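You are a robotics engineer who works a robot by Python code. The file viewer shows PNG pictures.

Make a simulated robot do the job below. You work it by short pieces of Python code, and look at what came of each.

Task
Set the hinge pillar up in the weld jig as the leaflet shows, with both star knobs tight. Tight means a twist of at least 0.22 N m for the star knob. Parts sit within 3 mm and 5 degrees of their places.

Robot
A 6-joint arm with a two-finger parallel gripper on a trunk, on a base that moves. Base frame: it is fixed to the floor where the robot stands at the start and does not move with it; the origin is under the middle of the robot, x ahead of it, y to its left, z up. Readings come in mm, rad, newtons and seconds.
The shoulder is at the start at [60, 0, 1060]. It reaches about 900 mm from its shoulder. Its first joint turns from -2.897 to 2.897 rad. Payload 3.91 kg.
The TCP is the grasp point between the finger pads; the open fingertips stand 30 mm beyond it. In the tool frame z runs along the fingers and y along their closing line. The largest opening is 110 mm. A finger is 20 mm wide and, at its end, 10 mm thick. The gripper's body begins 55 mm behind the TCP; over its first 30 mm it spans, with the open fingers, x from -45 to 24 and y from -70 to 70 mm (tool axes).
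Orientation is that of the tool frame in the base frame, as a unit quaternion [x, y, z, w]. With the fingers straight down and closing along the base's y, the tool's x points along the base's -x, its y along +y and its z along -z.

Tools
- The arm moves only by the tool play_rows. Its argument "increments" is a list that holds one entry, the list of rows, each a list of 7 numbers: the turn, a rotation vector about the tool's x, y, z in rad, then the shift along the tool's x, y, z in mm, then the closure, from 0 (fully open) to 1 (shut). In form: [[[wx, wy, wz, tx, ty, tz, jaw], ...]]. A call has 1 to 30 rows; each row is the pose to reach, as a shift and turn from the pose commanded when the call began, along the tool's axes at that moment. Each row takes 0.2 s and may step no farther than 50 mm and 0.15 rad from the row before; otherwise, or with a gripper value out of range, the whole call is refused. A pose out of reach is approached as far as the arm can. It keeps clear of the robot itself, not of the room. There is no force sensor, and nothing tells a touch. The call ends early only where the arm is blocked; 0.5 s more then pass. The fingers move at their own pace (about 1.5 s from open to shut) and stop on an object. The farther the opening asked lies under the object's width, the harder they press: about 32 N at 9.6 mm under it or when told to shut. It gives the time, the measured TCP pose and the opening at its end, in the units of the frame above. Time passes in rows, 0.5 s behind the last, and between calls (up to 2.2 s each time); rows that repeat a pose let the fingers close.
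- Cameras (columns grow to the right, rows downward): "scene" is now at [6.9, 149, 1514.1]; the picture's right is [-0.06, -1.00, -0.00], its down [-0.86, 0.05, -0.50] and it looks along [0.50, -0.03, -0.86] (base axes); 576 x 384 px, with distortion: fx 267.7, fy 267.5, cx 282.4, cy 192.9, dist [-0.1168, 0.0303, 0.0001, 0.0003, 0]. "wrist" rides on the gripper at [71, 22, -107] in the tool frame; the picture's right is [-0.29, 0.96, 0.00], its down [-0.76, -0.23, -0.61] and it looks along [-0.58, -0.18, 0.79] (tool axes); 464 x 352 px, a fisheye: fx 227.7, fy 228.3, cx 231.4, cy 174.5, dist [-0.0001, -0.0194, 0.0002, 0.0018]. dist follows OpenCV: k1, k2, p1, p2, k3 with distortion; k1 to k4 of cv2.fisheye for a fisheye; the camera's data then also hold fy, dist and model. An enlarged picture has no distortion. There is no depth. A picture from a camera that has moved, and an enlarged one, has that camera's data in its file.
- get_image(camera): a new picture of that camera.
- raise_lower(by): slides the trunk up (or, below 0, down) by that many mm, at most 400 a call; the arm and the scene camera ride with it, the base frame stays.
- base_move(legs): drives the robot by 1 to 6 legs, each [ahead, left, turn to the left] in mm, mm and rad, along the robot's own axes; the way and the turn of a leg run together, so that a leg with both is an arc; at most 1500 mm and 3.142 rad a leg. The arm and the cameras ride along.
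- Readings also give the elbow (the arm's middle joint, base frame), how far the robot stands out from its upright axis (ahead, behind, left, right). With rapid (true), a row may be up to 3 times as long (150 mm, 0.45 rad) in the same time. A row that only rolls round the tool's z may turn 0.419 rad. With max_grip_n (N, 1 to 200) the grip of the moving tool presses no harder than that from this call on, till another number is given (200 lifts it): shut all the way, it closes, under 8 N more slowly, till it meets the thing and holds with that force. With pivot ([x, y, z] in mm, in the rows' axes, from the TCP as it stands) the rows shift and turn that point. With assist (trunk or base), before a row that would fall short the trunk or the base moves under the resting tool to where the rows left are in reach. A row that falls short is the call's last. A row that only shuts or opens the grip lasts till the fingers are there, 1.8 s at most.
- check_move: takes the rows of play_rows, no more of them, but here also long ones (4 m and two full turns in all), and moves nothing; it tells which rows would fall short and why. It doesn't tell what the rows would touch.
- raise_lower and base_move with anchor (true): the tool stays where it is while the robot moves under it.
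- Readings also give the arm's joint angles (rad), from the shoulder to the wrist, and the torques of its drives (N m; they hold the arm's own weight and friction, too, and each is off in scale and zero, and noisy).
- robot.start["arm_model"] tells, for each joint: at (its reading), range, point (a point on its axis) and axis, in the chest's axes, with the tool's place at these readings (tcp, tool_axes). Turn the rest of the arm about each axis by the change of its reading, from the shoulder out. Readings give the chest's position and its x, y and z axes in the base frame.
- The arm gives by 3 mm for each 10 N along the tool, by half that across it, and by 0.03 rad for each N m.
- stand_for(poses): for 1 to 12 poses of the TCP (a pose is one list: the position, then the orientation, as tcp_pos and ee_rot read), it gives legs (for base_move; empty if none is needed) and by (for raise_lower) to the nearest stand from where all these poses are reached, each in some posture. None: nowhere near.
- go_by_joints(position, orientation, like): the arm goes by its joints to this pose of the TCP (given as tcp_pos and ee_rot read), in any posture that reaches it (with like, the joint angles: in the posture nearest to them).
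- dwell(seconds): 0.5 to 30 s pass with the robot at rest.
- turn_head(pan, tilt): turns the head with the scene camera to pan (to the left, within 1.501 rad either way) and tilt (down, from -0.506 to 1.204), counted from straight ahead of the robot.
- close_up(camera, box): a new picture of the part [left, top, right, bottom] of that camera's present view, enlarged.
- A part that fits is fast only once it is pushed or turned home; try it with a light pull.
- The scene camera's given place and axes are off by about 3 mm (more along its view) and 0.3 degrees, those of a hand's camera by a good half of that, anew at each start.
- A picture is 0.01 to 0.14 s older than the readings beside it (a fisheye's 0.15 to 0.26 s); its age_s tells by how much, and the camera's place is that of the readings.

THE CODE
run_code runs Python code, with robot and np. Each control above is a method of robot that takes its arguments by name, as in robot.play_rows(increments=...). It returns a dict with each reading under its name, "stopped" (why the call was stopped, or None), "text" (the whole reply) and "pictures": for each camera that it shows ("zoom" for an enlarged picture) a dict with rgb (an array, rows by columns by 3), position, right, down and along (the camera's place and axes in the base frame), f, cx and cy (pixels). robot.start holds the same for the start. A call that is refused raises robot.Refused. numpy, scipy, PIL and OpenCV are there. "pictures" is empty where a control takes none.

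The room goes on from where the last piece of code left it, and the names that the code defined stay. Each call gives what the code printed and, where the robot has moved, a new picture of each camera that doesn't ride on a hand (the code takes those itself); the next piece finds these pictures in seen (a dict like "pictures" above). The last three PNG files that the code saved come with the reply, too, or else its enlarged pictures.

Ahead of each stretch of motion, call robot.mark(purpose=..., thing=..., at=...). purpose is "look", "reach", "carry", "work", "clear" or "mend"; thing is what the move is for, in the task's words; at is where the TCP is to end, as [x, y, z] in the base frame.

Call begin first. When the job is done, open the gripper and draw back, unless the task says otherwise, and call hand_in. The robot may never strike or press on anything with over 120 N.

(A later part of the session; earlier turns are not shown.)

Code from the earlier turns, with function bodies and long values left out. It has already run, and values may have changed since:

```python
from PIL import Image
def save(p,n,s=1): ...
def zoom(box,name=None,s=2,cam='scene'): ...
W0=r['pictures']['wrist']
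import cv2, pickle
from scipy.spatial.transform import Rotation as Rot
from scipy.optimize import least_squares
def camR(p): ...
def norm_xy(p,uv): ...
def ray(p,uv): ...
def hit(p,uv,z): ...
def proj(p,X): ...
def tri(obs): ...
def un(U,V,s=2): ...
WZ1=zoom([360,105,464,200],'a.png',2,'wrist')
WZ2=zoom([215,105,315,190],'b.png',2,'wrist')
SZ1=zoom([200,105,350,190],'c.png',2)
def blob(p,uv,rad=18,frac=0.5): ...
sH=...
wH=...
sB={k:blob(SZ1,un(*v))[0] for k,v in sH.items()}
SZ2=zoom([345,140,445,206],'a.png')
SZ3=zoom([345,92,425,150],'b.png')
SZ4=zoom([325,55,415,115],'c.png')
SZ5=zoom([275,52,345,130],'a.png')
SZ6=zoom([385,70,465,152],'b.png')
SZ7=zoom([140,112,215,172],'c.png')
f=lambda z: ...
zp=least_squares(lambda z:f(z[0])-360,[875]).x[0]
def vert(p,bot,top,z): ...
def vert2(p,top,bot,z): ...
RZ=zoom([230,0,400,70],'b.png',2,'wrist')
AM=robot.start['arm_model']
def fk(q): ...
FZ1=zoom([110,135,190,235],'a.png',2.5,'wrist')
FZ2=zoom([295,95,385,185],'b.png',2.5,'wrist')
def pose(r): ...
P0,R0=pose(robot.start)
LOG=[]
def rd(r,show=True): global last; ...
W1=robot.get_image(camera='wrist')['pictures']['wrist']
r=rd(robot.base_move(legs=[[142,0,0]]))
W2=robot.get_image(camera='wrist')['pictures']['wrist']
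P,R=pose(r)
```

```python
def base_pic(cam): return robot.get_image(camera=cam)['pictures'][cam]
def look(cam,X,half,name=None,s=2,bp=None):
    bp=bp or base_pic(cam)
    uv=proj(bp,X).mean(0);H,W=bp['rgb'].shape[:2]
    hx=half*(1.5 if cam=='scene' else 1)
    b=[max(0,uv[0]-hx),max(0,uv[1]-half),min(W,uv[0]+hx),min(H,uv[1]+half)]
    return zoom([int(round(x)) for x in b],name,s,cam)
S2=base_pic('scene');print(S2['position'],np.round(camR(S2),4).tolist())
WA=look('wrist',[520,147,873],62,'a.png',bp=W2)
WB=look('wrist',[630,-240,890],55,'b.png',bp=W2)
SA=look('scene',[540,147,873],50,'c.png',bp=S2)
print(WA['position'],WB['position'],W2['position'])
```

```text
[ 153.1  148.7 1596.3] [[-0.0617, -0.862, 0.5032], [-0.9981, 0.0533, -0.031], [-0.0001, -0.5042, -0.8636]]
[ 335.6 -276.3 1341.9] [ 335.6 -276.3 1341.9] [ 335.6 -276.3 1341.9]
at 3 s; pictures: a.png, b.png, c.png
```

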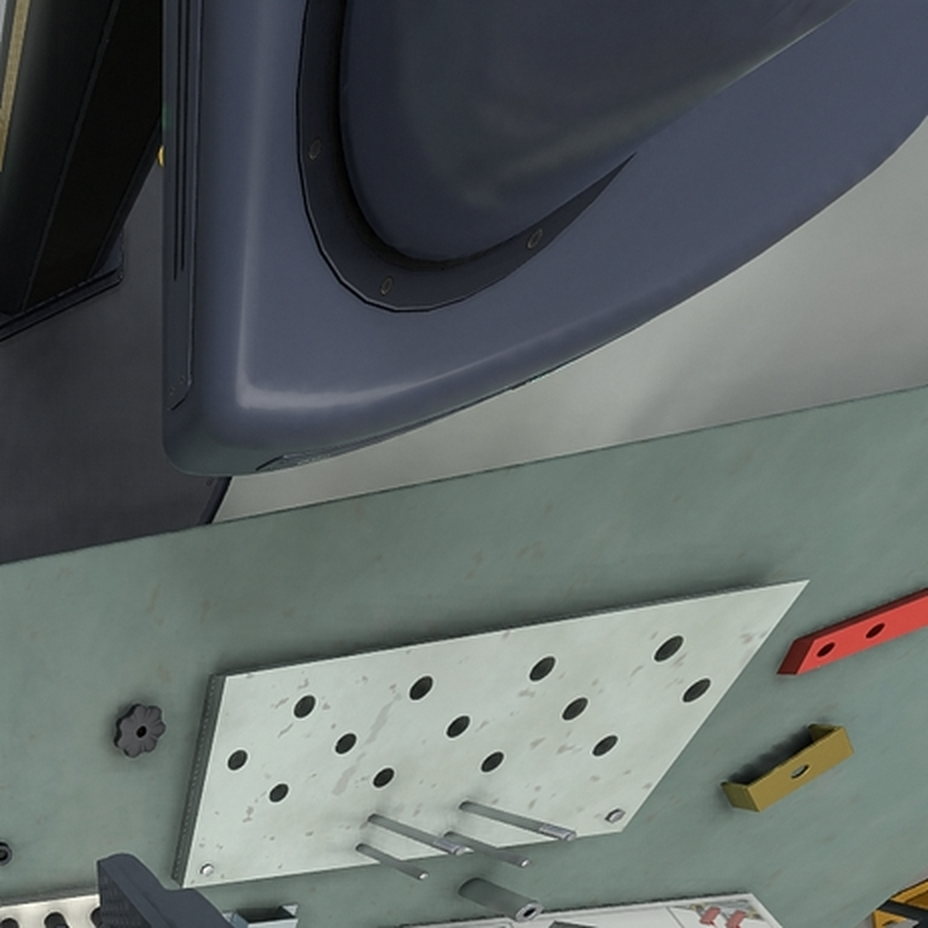

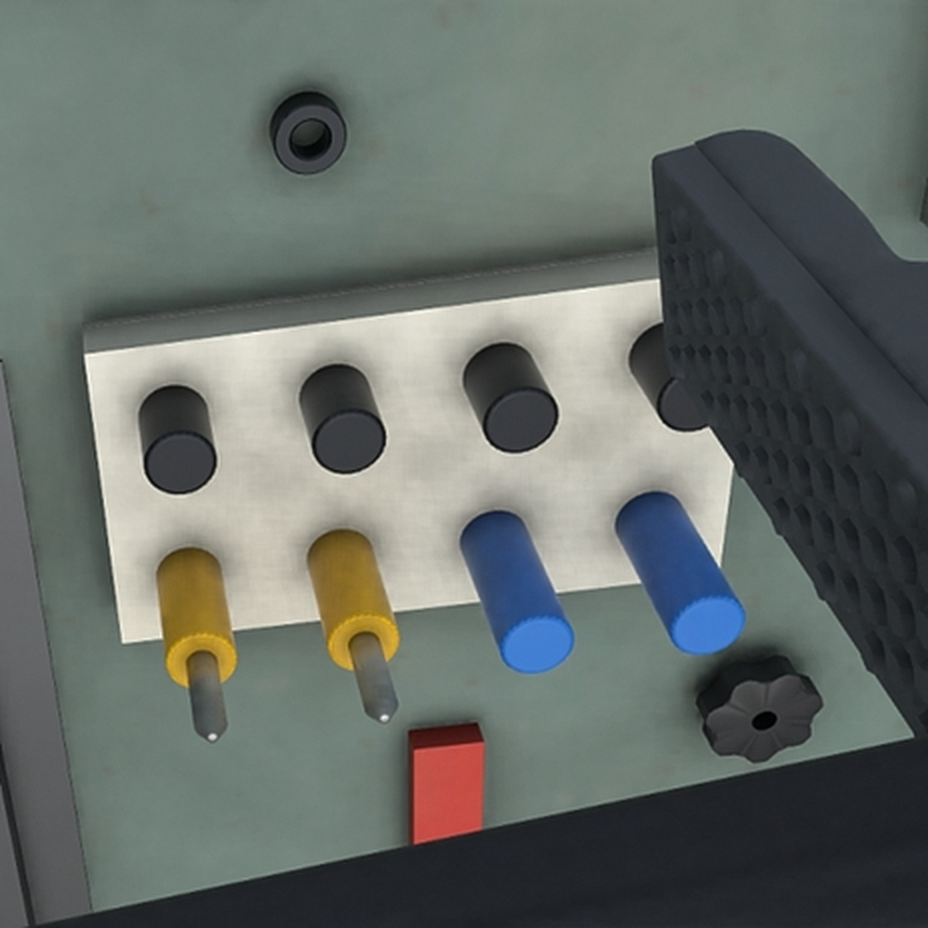

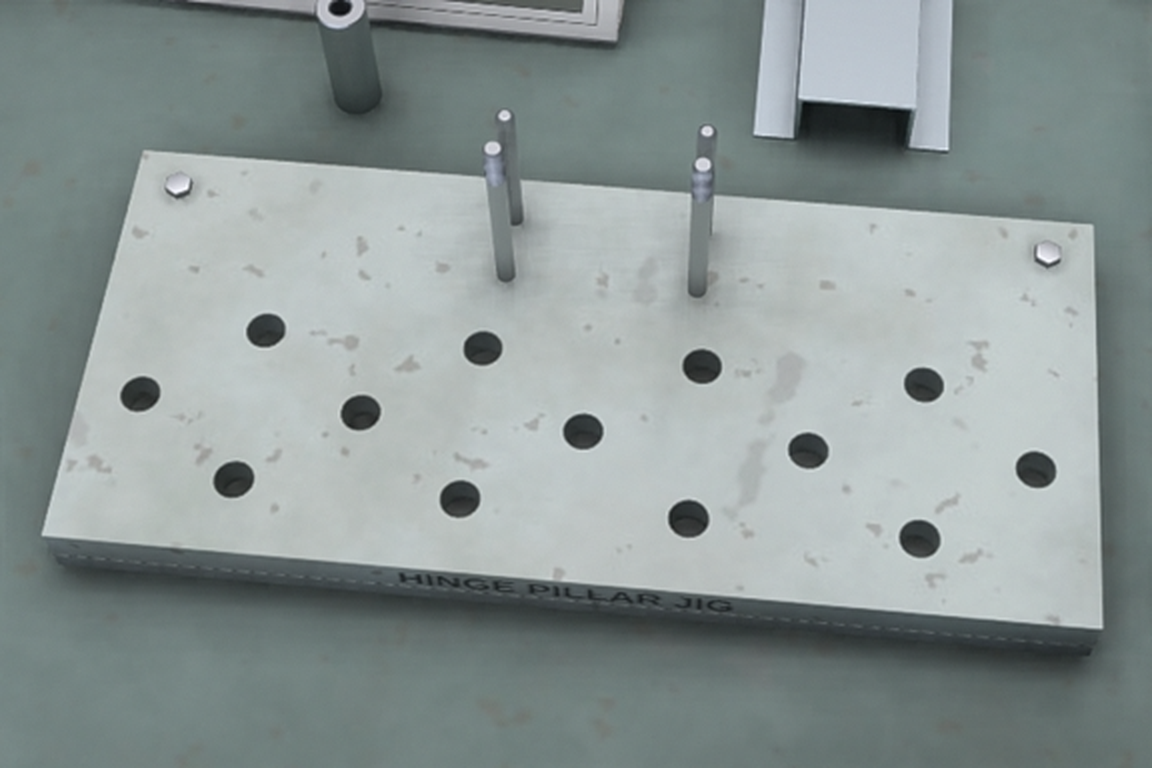

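```python
SB=look('scene',[620,-250,880],34,'a.png',bp=S2)
SC=look('scene',[860,-110,860],40,'b.png',bp=S2)
SD=look('scene',[600,420,860],38,'c.png',bp=S2)
SE=look('scene',[700,-410,860],42,None,bp=S2)
SF=look('scene',[470,-170,860],32,None,bp=S2)
SG=look('scene',[900,60,860],32,None,bp=S2)
WC=look('wrist',[520,147,873],30,None,bp=W2)
WD=look('wrist',[420,-200,873],62,None,bp=W2)
WE=look('wrist',[630,-400,873],40,None,bp=W2)
```

```text
at 3 s; pictures: a.png, b.png, c.png
```

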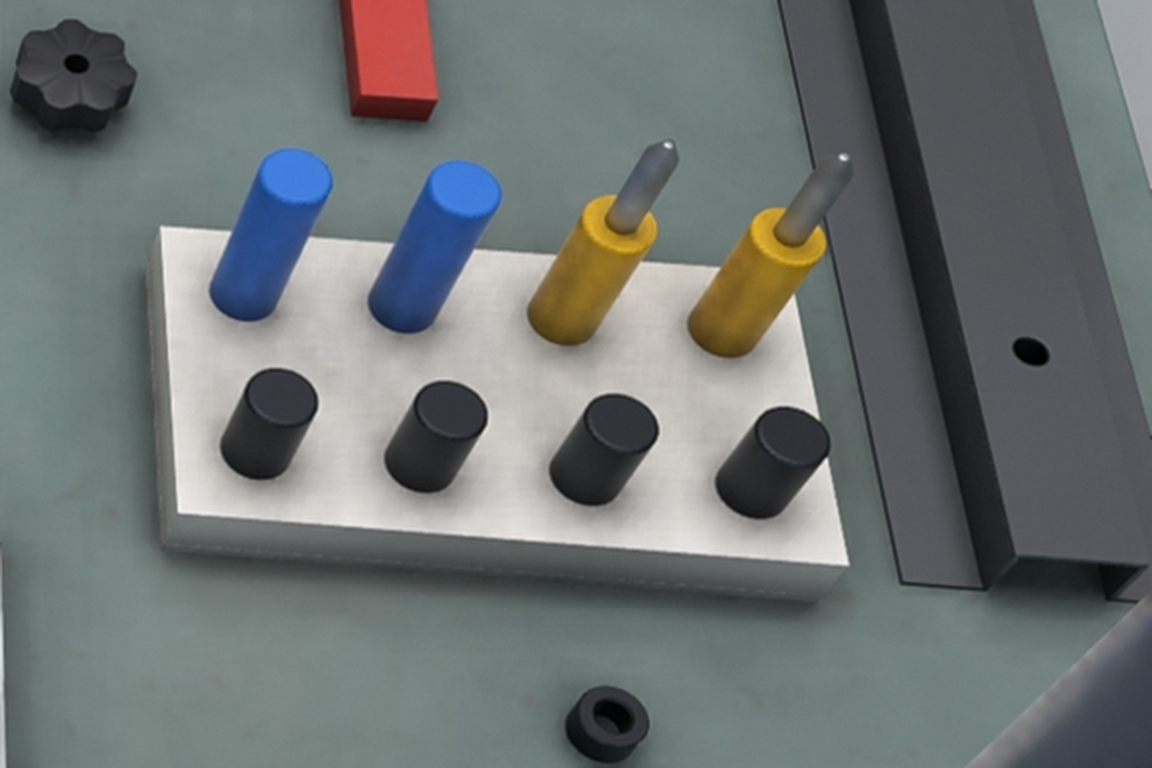

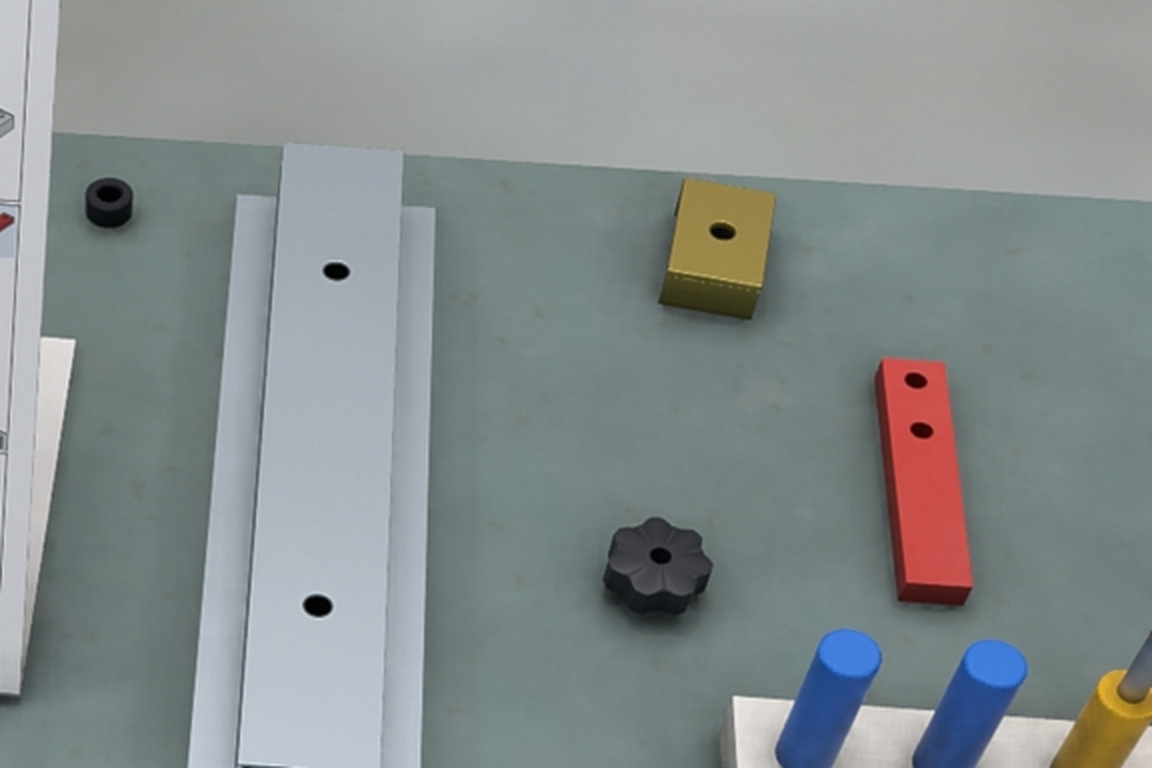

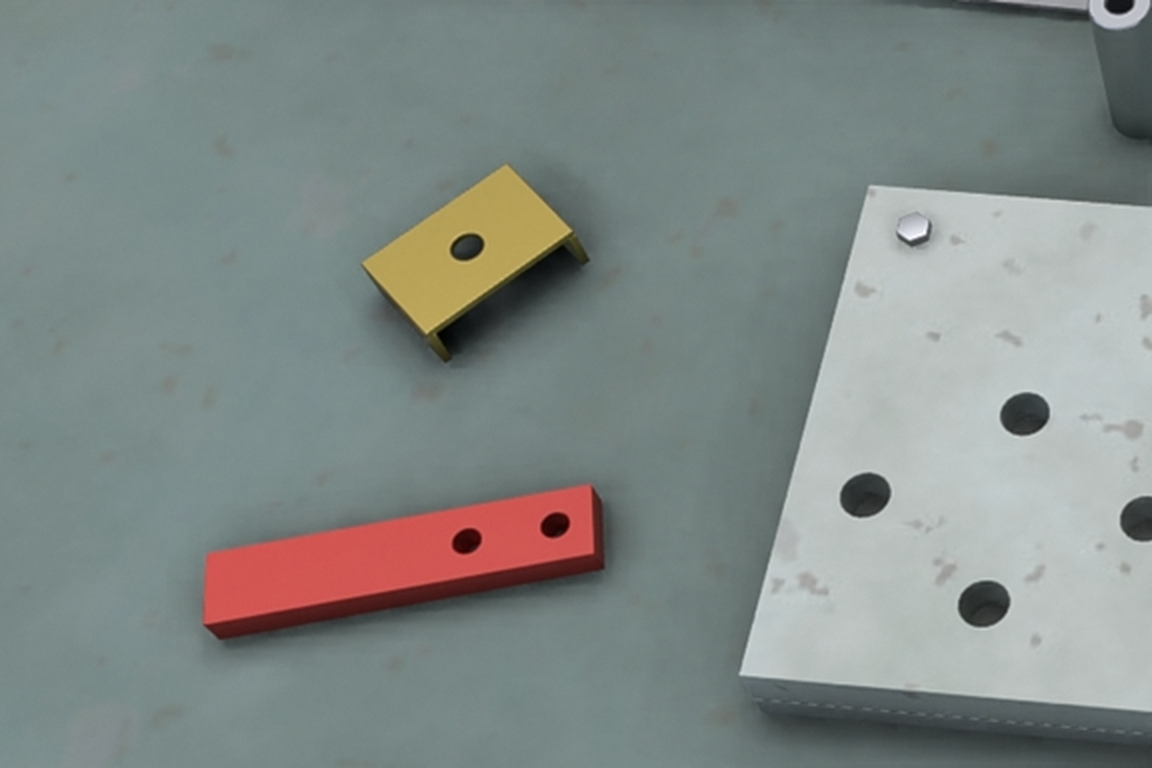

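```python
save(SE,'a.png',2);save(SG,'b.png',2);save(WD,'c.png',2)
```

```text
at 3 s; pictures: a.png, b.png, c.png
```

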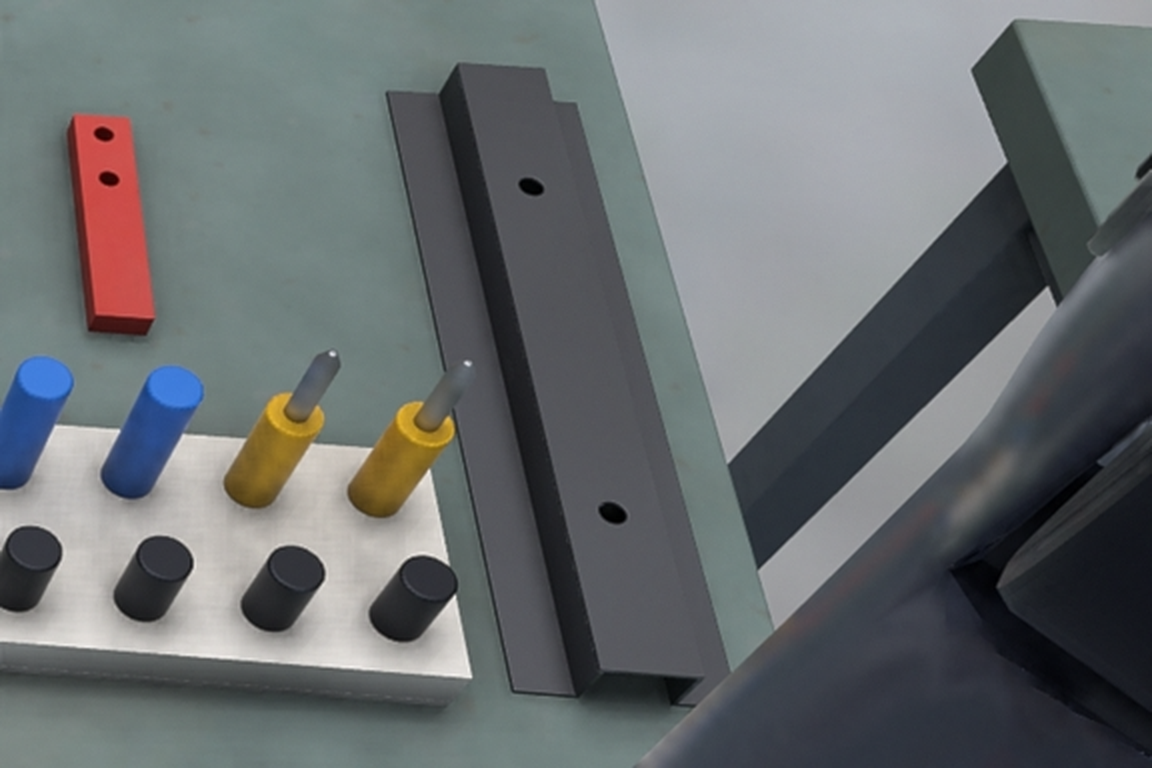

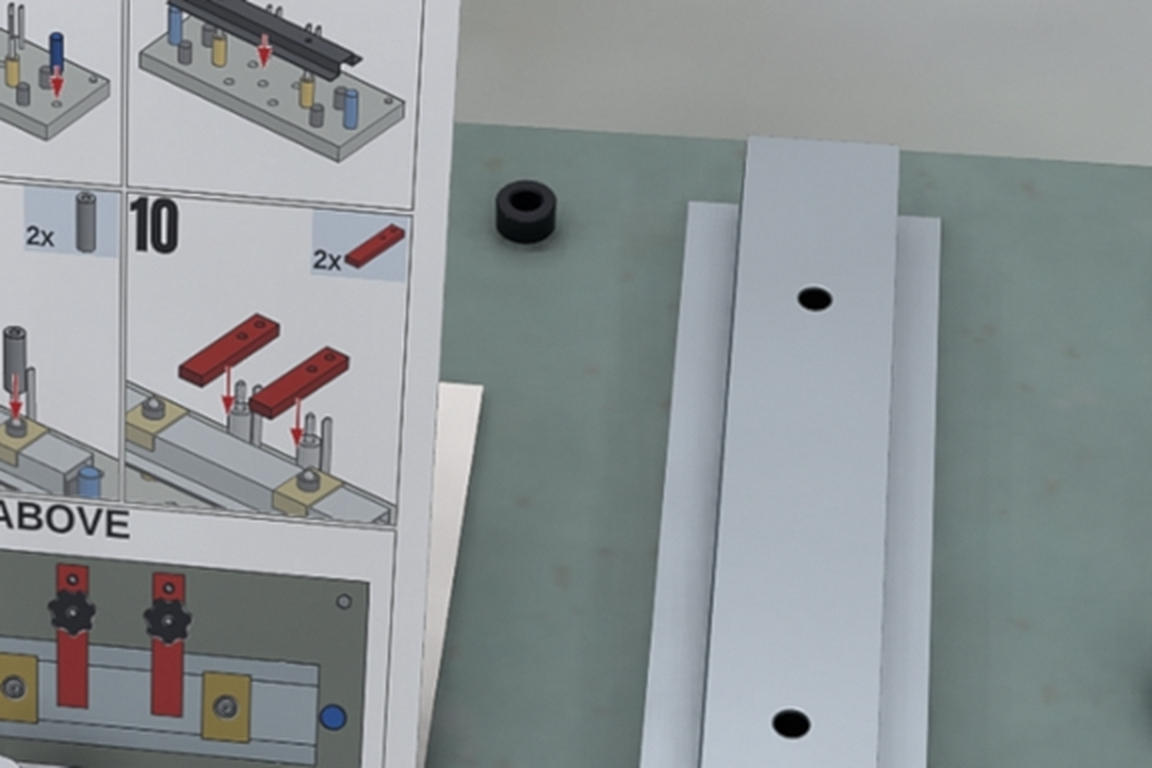

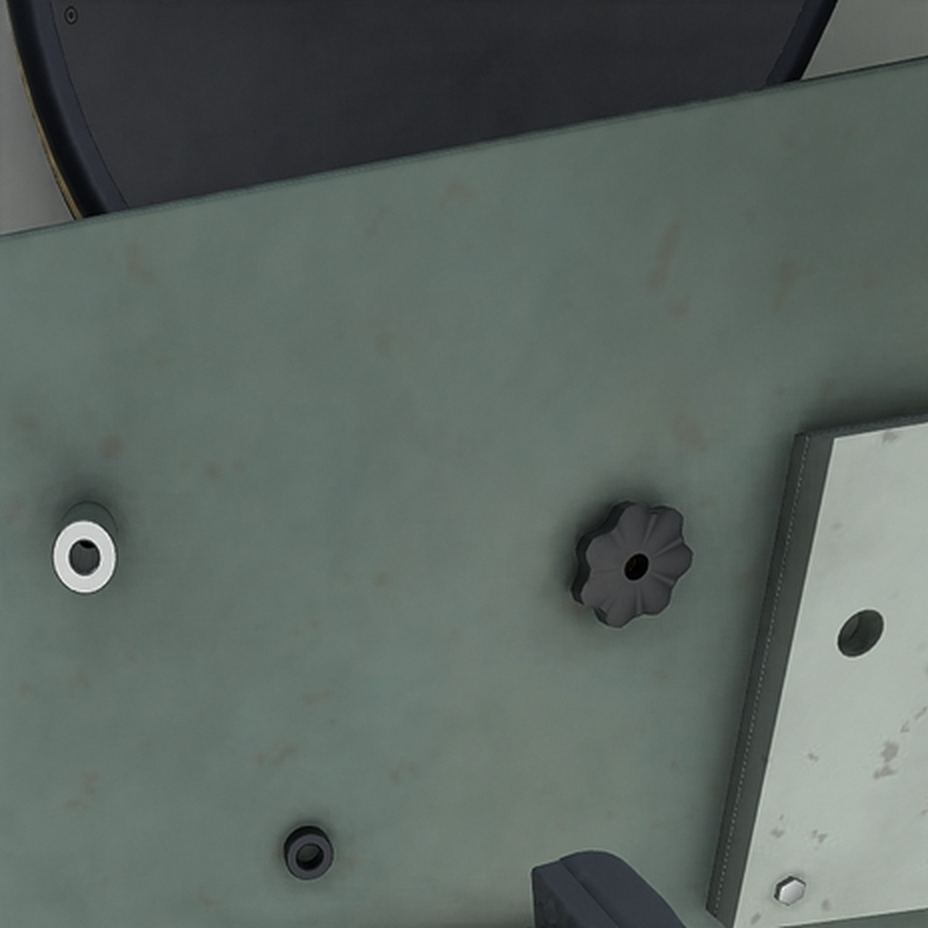

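```python
from scipy.ndimage import map_coordinates, gaussian_filter
def hits(p,uv,z):
    x=norm_xy(p,uv);d=np.c_[x,np.ones(len(x))]@camR(p).T;o=np.array(p['position'],float)
    return o+d*((z-o[2])/d[:,2])[:,None]
def circ(p,C,r,srch=1.5,pol=0,angs=None,it=3,fixr=False):
    """fit a level circle at height C[2]; pol +1: brighter outside"""
    im=gaussian_filter(p['rgb'].astype(float),(0.7,0.7,0));C=np.array(C,float)
    th=np.radians(np.arange(0,360,5) if angs is None else np.array(angs))
    for i in range(it):
        s=np.linspace(-srch,srch,41)*(1 if i==0 else 0.6)
        D=np.c_[np.cos(th),np.sin(th),0*th]
        X=C+D[:,None,:]*(r+s)[None,:,None]
        uv=proj(p,X.reshape(-1,3))
        I=np.stack([map_coordinates(im[...,c],[uv[:,1],uv[:,0]],order=3,mode='nearest') for c in range(3)],-1).reshape(len(th),len(s),3)
        G=np.gradient(I,axis=1);g=np.linalg.norm(G,axis=2) if pol==0 else np.maximum(0,pol*G.mean(2))
        k=g[:,1:-1].argmax(1)+1;ii=np.arange(len(th))
        a,b,c=g[ii,k-1],g[ii,k],g[ii,k+1];den=a-2*b+c
        off=np.clip(np.where(den<0,0.5*(a-c)/np.minimum(den,-1e-9),0),-1,1)
        E=C[:2]+D[:,:2]*(r+s[k]+off*(s[1]-s[0]))[:,None]
        fn=lambda c:np.linalg.norm(E-c[:2],axis=1)-(r if fixr else c[2])
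        so=least_squares(fn,[C[0],C[1],r],loss='cauchy',f_scale=0.12)
        C[:2]=so.x[:2]
        if not fixr:r=so.x[2]
    return C,r,float(np.median(abs(so.fun)))
OBS=[];VIEWS={}
def vkey(p): return tuple(np.round(p['position'],1))
def addobs(name,p,uv,cam,sig=0.5):
    k=vkey(p);VIEWS.setdefault(k,dict(cam=cam,pos=np.array(p['position'],float),R=camR(p)))
    x=norm_xy(p,uv)[0];OBS.append((name,k,x,sig/p['f']))
def addc(name,p,cam,UV,z,r,pol=0,srch=1.5,sig=0.3):
    C,rr,e=circ(p,hit(p,un(*UV),z),r,srch,pol);addobs(name,p,proj(p,C)[0],cam,sig);return name,round(rr,2),round(e,2)
o=[]
for k in sH:o.append(addc(k,SZ1,'scene',sH[k],873,8,1))
for k in wH:o.append(addc(k,WZ1,'wrist',wH[k],873,8,1))
H0={k:hit(SZ1,sB[k],zp) for k in sB}
for p,cam in ((SA,'scene'),(WA,'wrist')):
    for k in H0:
        UV=proj(p,H0[k])[0]
        if cam=='wrist': UV=UV+np.array(un(458,727))-proj(p,H0['M2'])[0]
        else: UV=UV+np.array(un(583,431))-proj(p,H0['M2'])[0]
        o.append(addc(k,p,cam,UV*2+.5,873,8,1,2.5))
print(o)
man={'studL':[(SZ1,480,141),(WZ1,604,657),(SA,492,149)],'studR':[(SZ1,688,155),(SA,702,164)],
'pinL':[(SZ1,492,123),(SA,504,116),(WZ1,533,679),(WA,526,863)],'pinR':[(SZ1,693,137),(SA,707,131),(WZ1,373,692),(WA,424,877)],
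'sp1':[(SZ1,332,52),(WZ1,530,712),(SA,340,7),(WA,529,912)],'sp2':[(SZ2,1039,470),(WZ2,289,413),(WD,84,557)],
'bu1':[(SZ2,580,166),(WZ2,628,733),(SB,613,717),(WB,310,138),(WD,310,856)],'bu2':[(SZ5,374,138),(SC,108,194),(SG,526,201)],
'kn1':[(SZ2,173,383),(WD,636,567),(WA,141,732)],'kn2':[(SZ3,91,113),(SZ4,291,565),(SB,76,63),(SC,660,555),(WB,764,719)],
'k0':[(SZ3,323,428),(SB,281,397)],'k1':[(SZ3,521,442),(SB,450,410),(WB,521,418)],'k2':[(SZ3,718,456),(SB,622,423),(WB,349,441)],'k3':[(SZ3,917,470),(SB,793,436),(WB,180,462)],
'b0':[(SZ3,342,176),(SB,296,176),(WB,708,626)],'b1':[(SZ3,537,189),(SB,465,189),(WB,537,644)],
'y0':[(SZ3,774,120),(SB,669,145),(WB,384,717)],'y1':[(SZ3,978,133),(SB,844,157),(WB,212,737)],
'brL':[(SZ7,583,231),(SD,467,246),(WA,800,771)],'brR':[(SZ4,373,205),(SC,722,231)],
'rL1':[(SZ7,579,563),(SD,467,541),(WA,875,631)],'rL2':[(SZ7,689,546),(SD,555,524),(WA,826,650)],
'rR1':[(SZ4,620,432),(SC,921,430)],'rR2':[(SZ4,614,376),(SC,916,380)],
'li1':[(SZ5,580,495),(SC,318,605),(SG,791,723)],'li2':[(SZ5,602,197),(SC,336,271),(SG,815,298)],
'da1':[(SZ6,629,508),(SB,1031,351),(SE,612,513)],'da2':[(SZ6,549,208),(SE,531,186)]}
for n,L in man.items():
    for p,U,V in L: addobs(n,p,un(U,V),'wrist' if p['rgb'].shape[0]==464 else 'scene',0.6)
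# fingertip pad corners, in the tool frame
NOMW=dict(t=np.array([71.3,21.7,-107.4]))
def cview(k,off,vn):
    v=VIEWS[k];o=off[v['cam']];n=vn.get(k,np.zeros(6))
    return v['pos']+v['R']@o[:3]+n[:3],Rot.from_rotvec(n[3:]*1e-3).as_matrix()@v['R']@Rot.from_rotvec(o[3:]*1e-3).as_matrix()
JH={**{f'M{i}':(0,180-90*i) for i in range(5)},**{f'B{i}':(1,135-90*i) for i in range(4)},**{f'F{i}':(-1,135-90*i) for i in range(4)}}
def jigpt(j,u,v,z=0): c,s=np.cos(j[3]),np.sin(j[3]);return np.array([j[0]+c*u-s*v,j[1]+s*u+c*v,j[2]+z])
OFF={'scene':np.zeros(6),'wrist':np.zeros(6)};VN={};LM={};JIG=np.array([518,147,873,-0.155,33.8])
WPRIOR=None
def BA(sp=0.4,sr=1.0,show=True):
    global JIG
    names=sorted({o[0] for o in OBS if o[0] not in JH});ks=list(VIEWS)
    for n in names:
        if n not in LM:
            A=np.zeros((3,3));b=np.zeros(3)
            for nn,k,x,_ in OBS:
                if nn==n:
                    o_,R_=cview(k,OFF,VN);d=R_@np.r_[x,1];d/=np.linalg.norm(d);M=np.eye(3)-np.outer(d,d);A+=M;b+=M@o_
            A[2,2]+=1e-4;b[2]+=1e-4*880;LM[n]=np.linalg.solve(A,b)
    x0=np.r_[OFF['scene'],OFF['wrist'],JIG,np.concatenate([VN.get(k,np.zeros(6)) for k in ks]),np.concatenate([LM[n] for n in names])]
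    ki=np.array([ks.index(o[1]) for o in OBS]);xs=np.array([o[2] for o in OBS]);sg=np.array([o[3] for o in OBS])
    alln=names+list(JH);ni=np.array([alln.index(o[0]) for o in OBS])
    def unp(x):
        return {'scene':x[:6],'wrist':x[6:12]},x[12:17],dict(zip(ks,x[17:17+6*len(ks)].reshape(-1,6))),x[17+6*len(ks):].reshape(-1,3)
    def res(x):
        off,j,vn,L=unp(x)
        L2=np.vstack([L]+[jigpt(j,a*j[4],b) for a,b in JH.values()])
        cv=[cview(k,off,vn) for k in ks];O=np.array([c[0] for c in cv]);RR=np.array([c[1] for c in cv])
        c=np.einsum('nij,ni->nj',RR[ki],L2[ni]-O[ki])
        e=((c[:,:2]/c[:,2:]-xs)/sg[:,None]).ravel()
        pr=[off['scene']/[3,3,5,5,5,5],off['wrist']/[2,2,3,3,3,3] if WPRIOR is None else WPRIOR(off['wrist'])]+[vn[k]/[sp,sp,sp,sr,sr,sr] for k in ks]+[(L[:,2]-880)/200]
        return np.concatenate([e]+pr)
    s=least_squares(res,x0,x_scale='jac',loss='soft_l1',f_scale=2)
    off,JIG,vn,L=unp(s.x);OFF.update(off);VN.update(vn);LM.update(zip(names,L))
    for h,(a,b) in JH.items():LM[h]=jigpt(JIG,a*JIG[4],b)
    if show:
        e=s.fun[:2*len(OBS)].reshape(-1,2);print('rms',np.sqrt((e**2).mean()),'bad',[(OBS[i][0],OBS[i][1][0]) for i in np.where(abs(e).max(1)>3.5)[0]])
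        print('off',OFF,'\njig',JIG,np.degrees(JIG[3]))
    return s
s=BA()
for k in VN:print(k,VN[k])
for n in man:print(n,LM[n])
```

```text
[('M0', np.float64(7.88), 0.04), ('M1', np.float64(7.89), 0.03), ('M2', np.float64(7.89), 0.03), ('M3', np.float64(7.87), 0.03), ('M4', np.float64(7.91), 0.03), ('B0', np.float64(7.87), 0.04), ('B1', np.float64(7.9), 0.03), ('B2', np.float64(7.9), 0.04), ('B3', np.float64(7.9), 0.03), ('F0', np.float64(7.89), 0.03), ('F1', np.float64(7.89), 0.03), ('F2', np.float64(7.89), 0.03), ('F3', np.float64(7.89), 0.03), ('M0', np.float64(8.06), 0.09), ('M1', np.float64(8.04), 0.07), ('M2', np.float64(8.07), 0.05), ('M3', np.float64(8.02), 0.06), ('B0', np.float64(8.03), 0.09), ('B1', np.float64(8.06), 0.08), ('B2', np.float64(8.06), 0.06), ('B3', np.float64(8.04), 0.06), ('F0', np.float64(8.08), 0.08), ('F1', np.float64(8.06), 0.07), ('F2', np.float64(8.09), 0.05), ('F3', np.float64(8.07), 0.04), ('M0', np.float64(7.92), 0.03), ('M1', np.float64(7.91), 0.02), ('M2', np.float64(7.94), 0.03), ('M3', np.float64(7.91), 0.03), ('M4', np.float64(7.93), 0.03), ('B0', np.float64(7.92), 0.03), ('B1', np.float64(7.92), 0.02), ('B2', np.float64(7.91), 0.03), ('B3', np.float64(7.94), 0.03), ('F0', np.float64(7.92), 0.02), ('F1', np.float64(7.94), 0.03), ('F2', np.float64(7.94), 0.03), ('F3', np.float64(7.95), 0.03), ('M0', np.float64(7.95), 0.06), ('M1', np.float64(7.94), 0.06), ('M2', np.float64(7.93), 0.1), ('M3', np.float64(7.84), 0.07), ('M4', np.float64(7.96), 0.05), ('B0', np.float64(7.89), 0.1), ('B1', np.float64(7.93), 0.09), ('B2', np.float64(7.91), 0.08), ('B3', np.float64(7.87), 0.04), ('F0', np.float64(7.98), 0.13), ('F1', np.float64(7.95), 0.07), ('F2', np.float64(7.95), 0.07), ('F3', np.float64(7.96), 0.07)]
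rms 0.311509941799695 bad []
off {'scene': array([ 0.67, -3.2 , -1.56,  2.29, -1.07,  0.84]), 'wrist': array([ 0.05, -1.43,  0.23, -0.1 ,  1.47,  0.14])} 
jig [521.74 146.69 876.97  -0.16  34.02] -8.990981314290444
(np.float64(6.9), np.float64(149.0), np.float64(1514.1)) [ 0.05  0.04 -0.01  0.07 -0.11 -0.09]
(np.float64(192.7), np.float64(-275.2), np.float64(1257.2)) [ 0.01 -0.05 -0.2  -0.7   0.32 -0.15]
(np.float64(153.1), np.float64(148.7), np.float64(1596.3)) [-0.01 -0.05  0.04 -0.02  0.02  0.08]
(np.float64(335.6), np.float64(-276.3), np.float64(1341.9)) [-0.05  0.06  0.17  0.86 -0.38  0.23]
studL [596.83 175.37 968.11]
studR [585.85  96.25 967.38]
pinL [624.39 170.98 951.87]
pinR [611.83  92.   951.95]
sp1 [714.68 241.31 912.57]
sp2 [ 379.03 -302.2   913.1 ]
bu1 [ 522.68 -246.2   860.03]
bu2 [1001.4    66.43  860.84]
kn1 [ 447.87 -108.68  868.34]
kn2 [ 775.26 -132.39  868.58]
k0 [ 614.75 -156.21  901.3 ]
k1 [ 606.87 -205.77  901.2 ]
k2 [ 599.31 -255.29  901.09]
k3 [ 591.56 -304.66  901.03]
b0 [ 674.44 -166.06  930.95]
b1 [ 666.42 -215.39  930.92]
y0 [ 658.72 -264.83  956.88]
y1 [ 651.18 -314.33  956.83]
brL [659.13 467.62 868.1 ]
brR [ 951.78 -192.84  869.75]
rL1 [549.63 455.04 860.92]
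rL2 [553.85 427.59 860.83]
rR1 [ 840.83 -254.26  861.37]
rR2 [ 867.77 -258.51  862.17]
li1 [749.29   6.58 880.38]
li2 [927.57 -22.6  879.85]
da1 [ 636.95 -408.75  871.3 ]
da2 [ 815.   -437.08  871.39]
at 3 s; pictures: none, as the robot has not moved
```

```python
def cor(p,cam=None,vn=True):
    cam=cam or ('wrist' if (p['rgb'].shape[1]==464) else 'scene')
    o=OFF[cam];R=camR(p);n=VN.get(vkey(p),np.zeros(6)) if vn else np.zeros(6)
    R2=Rot.from_rotvec(n[3:]*1e-3).as_matrix()@R@Rot.from_rotvec(o[3:]*1e-3).as_matrix()
    q=dict(p);q['position']=np.array(p['position'])+R@o[:3]+n[:3];q['right'],q['down'],q['along']=R2.T;return q
RD=np.diag([-1.,1,-1])
fing=[(FZ1,(693,193),(10,-1)),(FZ1,(824,419),(-10,-1)),(FZ2,(177,333),(10,1)),(FZ2,(198,592),(-10,1))]
def fres(x,hg):
    e=[]
    for p,UV,(fx,sg) in fing:
        q=cor(p,vn=False);q['position']=RD@x[:3]
        e+=list(proj(q,RD@np.array([fx,sg*hg,30]))[0]-un(*UV,2.5))
    return np.array(e)
for hg in (55,55.5):
    s=least_squares(fres,[71,22,-107],args=(hg,));print(hg,s.x,s.fun)
q=cor(FZ1,vn=False);print('corrected cam - nominal tcp',RD.T@(q['position']-np.array([264,-297,1149.9])),'given',RD.T@(FZ1['position']-np.array([264,-297,1149.9])))
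for l in [robot.start]+LOG:
    P,R=pose(l);t,Rf,_=fk(l['joint angles']);C=np.array(l['chest axes']).T
    print(P,np.array(l['chest position'])+C@t)
```

```text
55 [  71.79   20.31 -104.27] [-1.   -0.3   1.68  1.35 -0.12 -0.98 -0.48  0.03]
55.5 [  72.41   20.49 -105.46] [-0.84  0.11  1.36  0.95 -0.01 -0.56 -0.45 -0.46]
corrected cam - nominal tcp [  72.24   22.13 -106.25] given [  71.3   21.8 -107.3]
[ 264.  -296.6 1148.3] [ 263.15 -297.06 1148.76]
[ 264.3 -297.2 1233.9] [ 264.32 -297.61 1234.33]
[ 407.4 -298.2 1235.7] [ 407.3  -299.49 1235.89]
at 3 s; pictures: none, as the robot has not moved
```

```python
from scipy.spatial.transform import Slerp
TCT=np.array([72.3,20.7,-105.6])
RCTG=RD.T@camR(W1)   # given camera axes in the tool frame
def RCT(): return RCTG@Rot.from_rotvec(OFF['wrist'][3:]*1e-3).as_matrix()
def tool_of(q):
    R=camR(q)@RCT().T;return q['position']-R@TCT,R
def Rz(deg): return Rot.from_euler('z',deg,degrees=True).as_matrix()
def Rd(deg): return Rz(deg)@RD
YAW=np.degrees(JIG[3])
def J(u,v,z=0): return jigpt(JIG,u,v,z)
def toJ(X):
    d=np.array(X)-JIG[:3];return Rz(-np.degrees(JIG[3]))@d
ST={}
ST['P'],ST['R']=tool_of(cor(W2));ST['gap']=110.;ST['bp']=np.zeros(3);ST['bR']=np.eye(3)
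def plan(wps,T=0.4,wmax=0.70):
    P,R,g=ST['P'],ST['R'],ST['gap'];dt=0.01
    Ps=[P];Qs=[Rot.from_matrix(R).as_quat()];Gs=[g]
    for w in wps:
        P2=np.array(w['p'],float)-ST['bp'] if 'p' in w else P+np.array(w.get('d',[0,0,0]),float)
        R2=ST['bR'].T@w['R'] if 'R' in w else R;g2=w.get('g',g)
        rv=Rot.from_matrix(R.T@R2).as_rotvec()
        d=max(np.linalg.norm(P2-P)/w.get('v',235),np.linalg.norm(rv)/w.get('w',wmax),abs(g2-g)/70,w.get('t',0),dt)
        n=int(np.ceil(d/dt))
        for i in range(1,n+1):
            a=i/n;Ps.append(P+(P2-P)*a);q=Rot.from_matrix(R@Rot.from_rotvec(rv*a).as_matrix()).as_quat()
            Qs.append(q if q@Qs[-1]>0 else -q);Gs.append(g+(g2-g)*a)
        P,R,g=P2,R2,g2
    A=np.c_[Ps,Qs,Gs];m=max(1,int(T/dt))
    A=np.vstack([np.repeat(A[:1],m-1,0),A,np.repeat(A[-1:],m-1,0)])
    A=np.stack([np.convolve(A[:,c],np.ones(m)/m,'valid') for c in range(8)],1)
    n=int(np.ceil((len(A)-1)*dt/0.2));ts=np.linspace(0,len(A)-1,n+1)[1:]
    return np.stack([np.interp(ts,np.arange(len(A)),A[:,c]) for c in range(8)],1)
def torows(A):
    return [[float(x) for x in np.r_[Rot.from_matrix(ST['R'].T@Rot.from_quat(a[3:7]).as_matrix()).as_rotvec(),ST['R'].T@(a[:3]-ST['P']),np.clip(1-a[7]/110,0,1)]] for a in A]
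def play(A,show=True,**kw):
    for i in range(0,len(A),30):
        B=A[i:i+30];r=rd(robot.play_rows(increments=[torows(B)],**kw),show and i+30>=len(A))
        ST['P']=B[-1,:3].copy();ST['R']=Rot.from_quat(B[-1,3:7]).as_matrix();ST['gap']=B[-1,7]
        if r['stopped']:
            print('STOPPED',r['text']);raise RuntimeError('stopped')
    return r
def go(wps,T=0.4,show=True,**kw):
    A=plan(wps,T)
    if len(A)>30:print('rows',len(A))
    return play(A,show,**kw)
def grip(g,**kw): return play(np.array([np.r_[ST['P'],Rot.from_matrix(ST['R']).as_quat(),g]]),**kw)
def chk(wps,T=0.4):
    A=plan(wps,T);print(len(A),robot.check_move(increments=[torows(A[::max(1,int(np.ceil(len(A)/30)))])])['text'])
HIST=[]
def here(upd=True):
    global BP
    BP=base_pic('wrist');P,R=tool_of(cor(BP));Pr,Rr=pose(last)
    HIST.append((BP['position'],camR(BP),Pr,Rr,ST['P'].copy(),ST['R'].copy()))
    print('tool(cam)',P,'J',toJ(P),'-read',P-Pr,'-cmd',P-ST['P'],'rot-cmd',Rot.from_matrix(R@ST['R'].T).as_rotvec()*1e3,'rot-read',Rot.from_matrix(R@Rr.T).as_rotvec()*1e3)
    if upd: ST['bp']=P-ST['P'];ST['bR']=R@ST['R'].T
    return P,R
def mark(pu,th,at): robot.mark(purpose=pu,thing=th,at=[round(float(x),1) for x in at])
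k=LM['k0'];mark('reach','black rest pin',[k[0],k[1],909])
go([dict(p=[k[0],k[1],955],R=Rd(YAW),g=36)],T=0.6)
P,R=here()
Z=look('wrist',k,45,'a.png',bp=BP);save(BP,'b.png',2)
```

```text
t 6.8 stop None tcp [616.1, -157.0, 952.1] [0.077, 0.997, -0.003, -0.003] gap 36.2 
 q [0.358, 0.771, 0.0, 1.621, -0.007, 0.752, -0.201] tau [0.95, -16.85, -0.08, -5.53, -0.09, 0.05, -0.22] chest [147.4, -0.4, 1141.8]
tool(cam) [ 616.21 -155.36  953.66] J [ 140.51 -283.57   76.69] -read [0.11 1.64 1.56] -cmd [ 1.46  0.85 -1.34] rot-cmd [-3.78  4.7   0.26] rot-read [ 1.72 -1.76 -2.5 ]
at 7 s; pictures: scene, a.png, b.png
```

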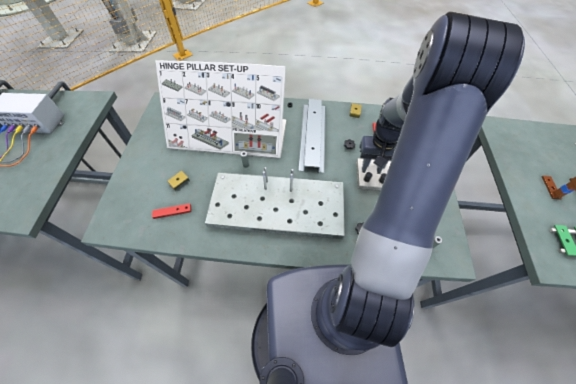

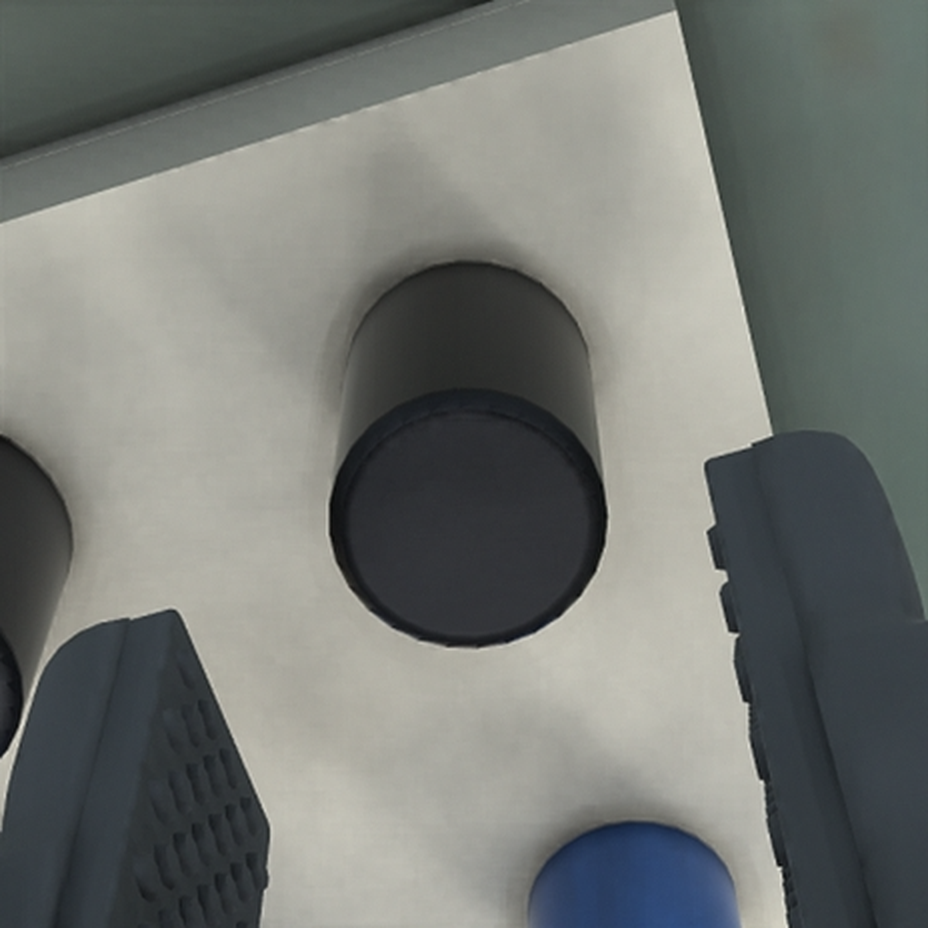

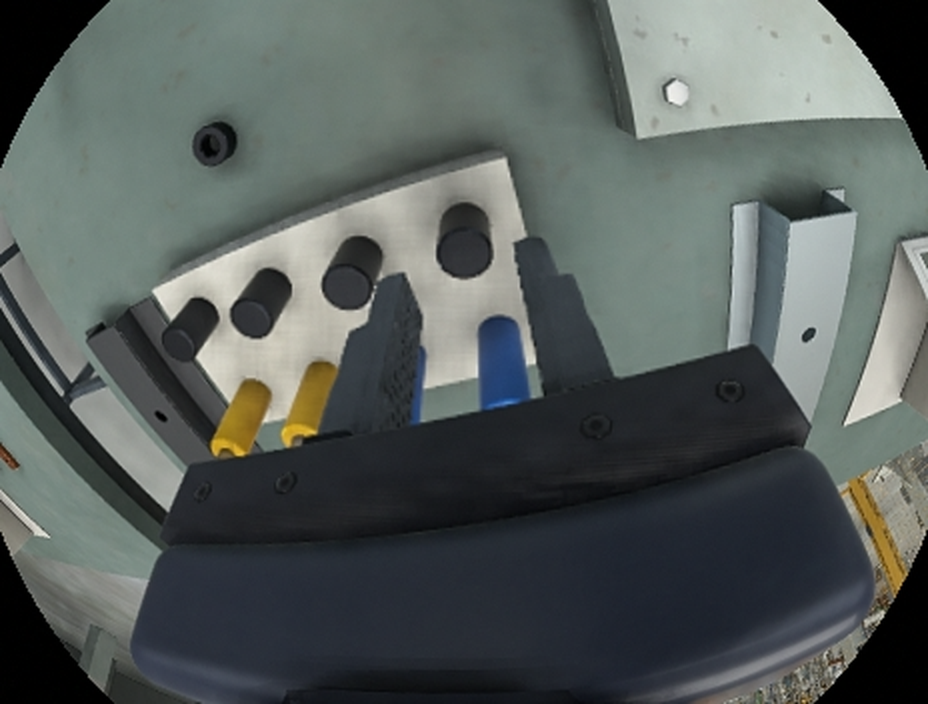

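```python
def over(p,name,circs=(),pts=(),lines=(),s=2):
    im=np.array(Image.fromarray(p['rgb']).resize((int(p['rgb'].shape[1]*s),int(p['rgb'].shape[0]*s)),Image.LANCZOS))
    for C,r in circs:
        th=np.radians(np.arange(0,360,10));uv=(proj(p,np.array(C)+r*np.c_[np.cos(th),np.sin(th),0*th])+.5)*s-.5
        for u in uv:cv2.circle(im,tuple(int(round(x*8)) for x in u),8,(255,0,255),-1,cv2.LINE_AA,3)
    for X in pts:
        u=(proj(p,X)[0]+.5)*s-.5;cv2.drawMarker(im,tuple(int(round(x)) for x in u),(0,255,0),cv2.MARKER_CROSS,12,1)
    for A,B in lines:
        for u in (proj(p,np.linspace(A,B,25))+.5)*s-.5:cv2.circle(im,tuple(int(round(x*8)) for x in u),8,(0,255,255),-1,cv2.LINE_AA,3)
    Image.fromarray(im).save(name)
def meas(n,r,dz=0,half=25,pol=0,add=True,srch=1.5,cam='wrist',bp=None,angs=None,sig=0.7):
    p=look(cam,LM[n],half,bp=bp or BP);q=cor(p,vn=False)
    C,rr,e=circ(q,LM[n]+[0,0,dz],r,srch,pol,angs)
    X=C-[0,0,dz]
    print(n,'d',X-LM[n],'r %.2f e %.2f'%(rr,e))
    if add and e<0.12: addobs(n,p,proj(q,X)[0],cam,sig)
    return q,C,rr
q0,C0,r0=meas('k0',10,-1);over(q0,'a.png',[(C0,r0)])
q,C,r=meas('k1',10,-1);q,C,r=meas('k2',10,-1);q,C,r=meas('k3',10,-1)
q,C,r=meas('bu1',5.5,0);over(q,'b.png',[(C,r)])
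q,C,r=meas('li1',5.5,0,pol=1);over(q,'c.png',[(C,r)])
q,C,r=meas('da1',5.5,0,pol=1)
print(Rot.from_matrix(camR(Z)).as_rotvec())
```

```text
k0 d [1.53 0.17 0.  ] r 11.10 e 0.03
k1 d [ 1.55 -0.1   0.  ] r 11.11 e 0.04
k2 d [ 1.52 -1.2   0.  ] r 10.53 e 0.24
k3 d [ 1.32 -1.9   0.  ] r 10.57 e 0.11
bu1 d [ 0.36 -0.35  0.  ] r 6.22 e 0.01
li1 d [0.64 1.84 0.  ] r 4.93 e 0.11
da1 d [ 0.69 -0.83  0.  ] r 5.61 e 0.05
[2.16 1.36 0.45]
at 7 s; pictures: a.png, b.png, c.png
```

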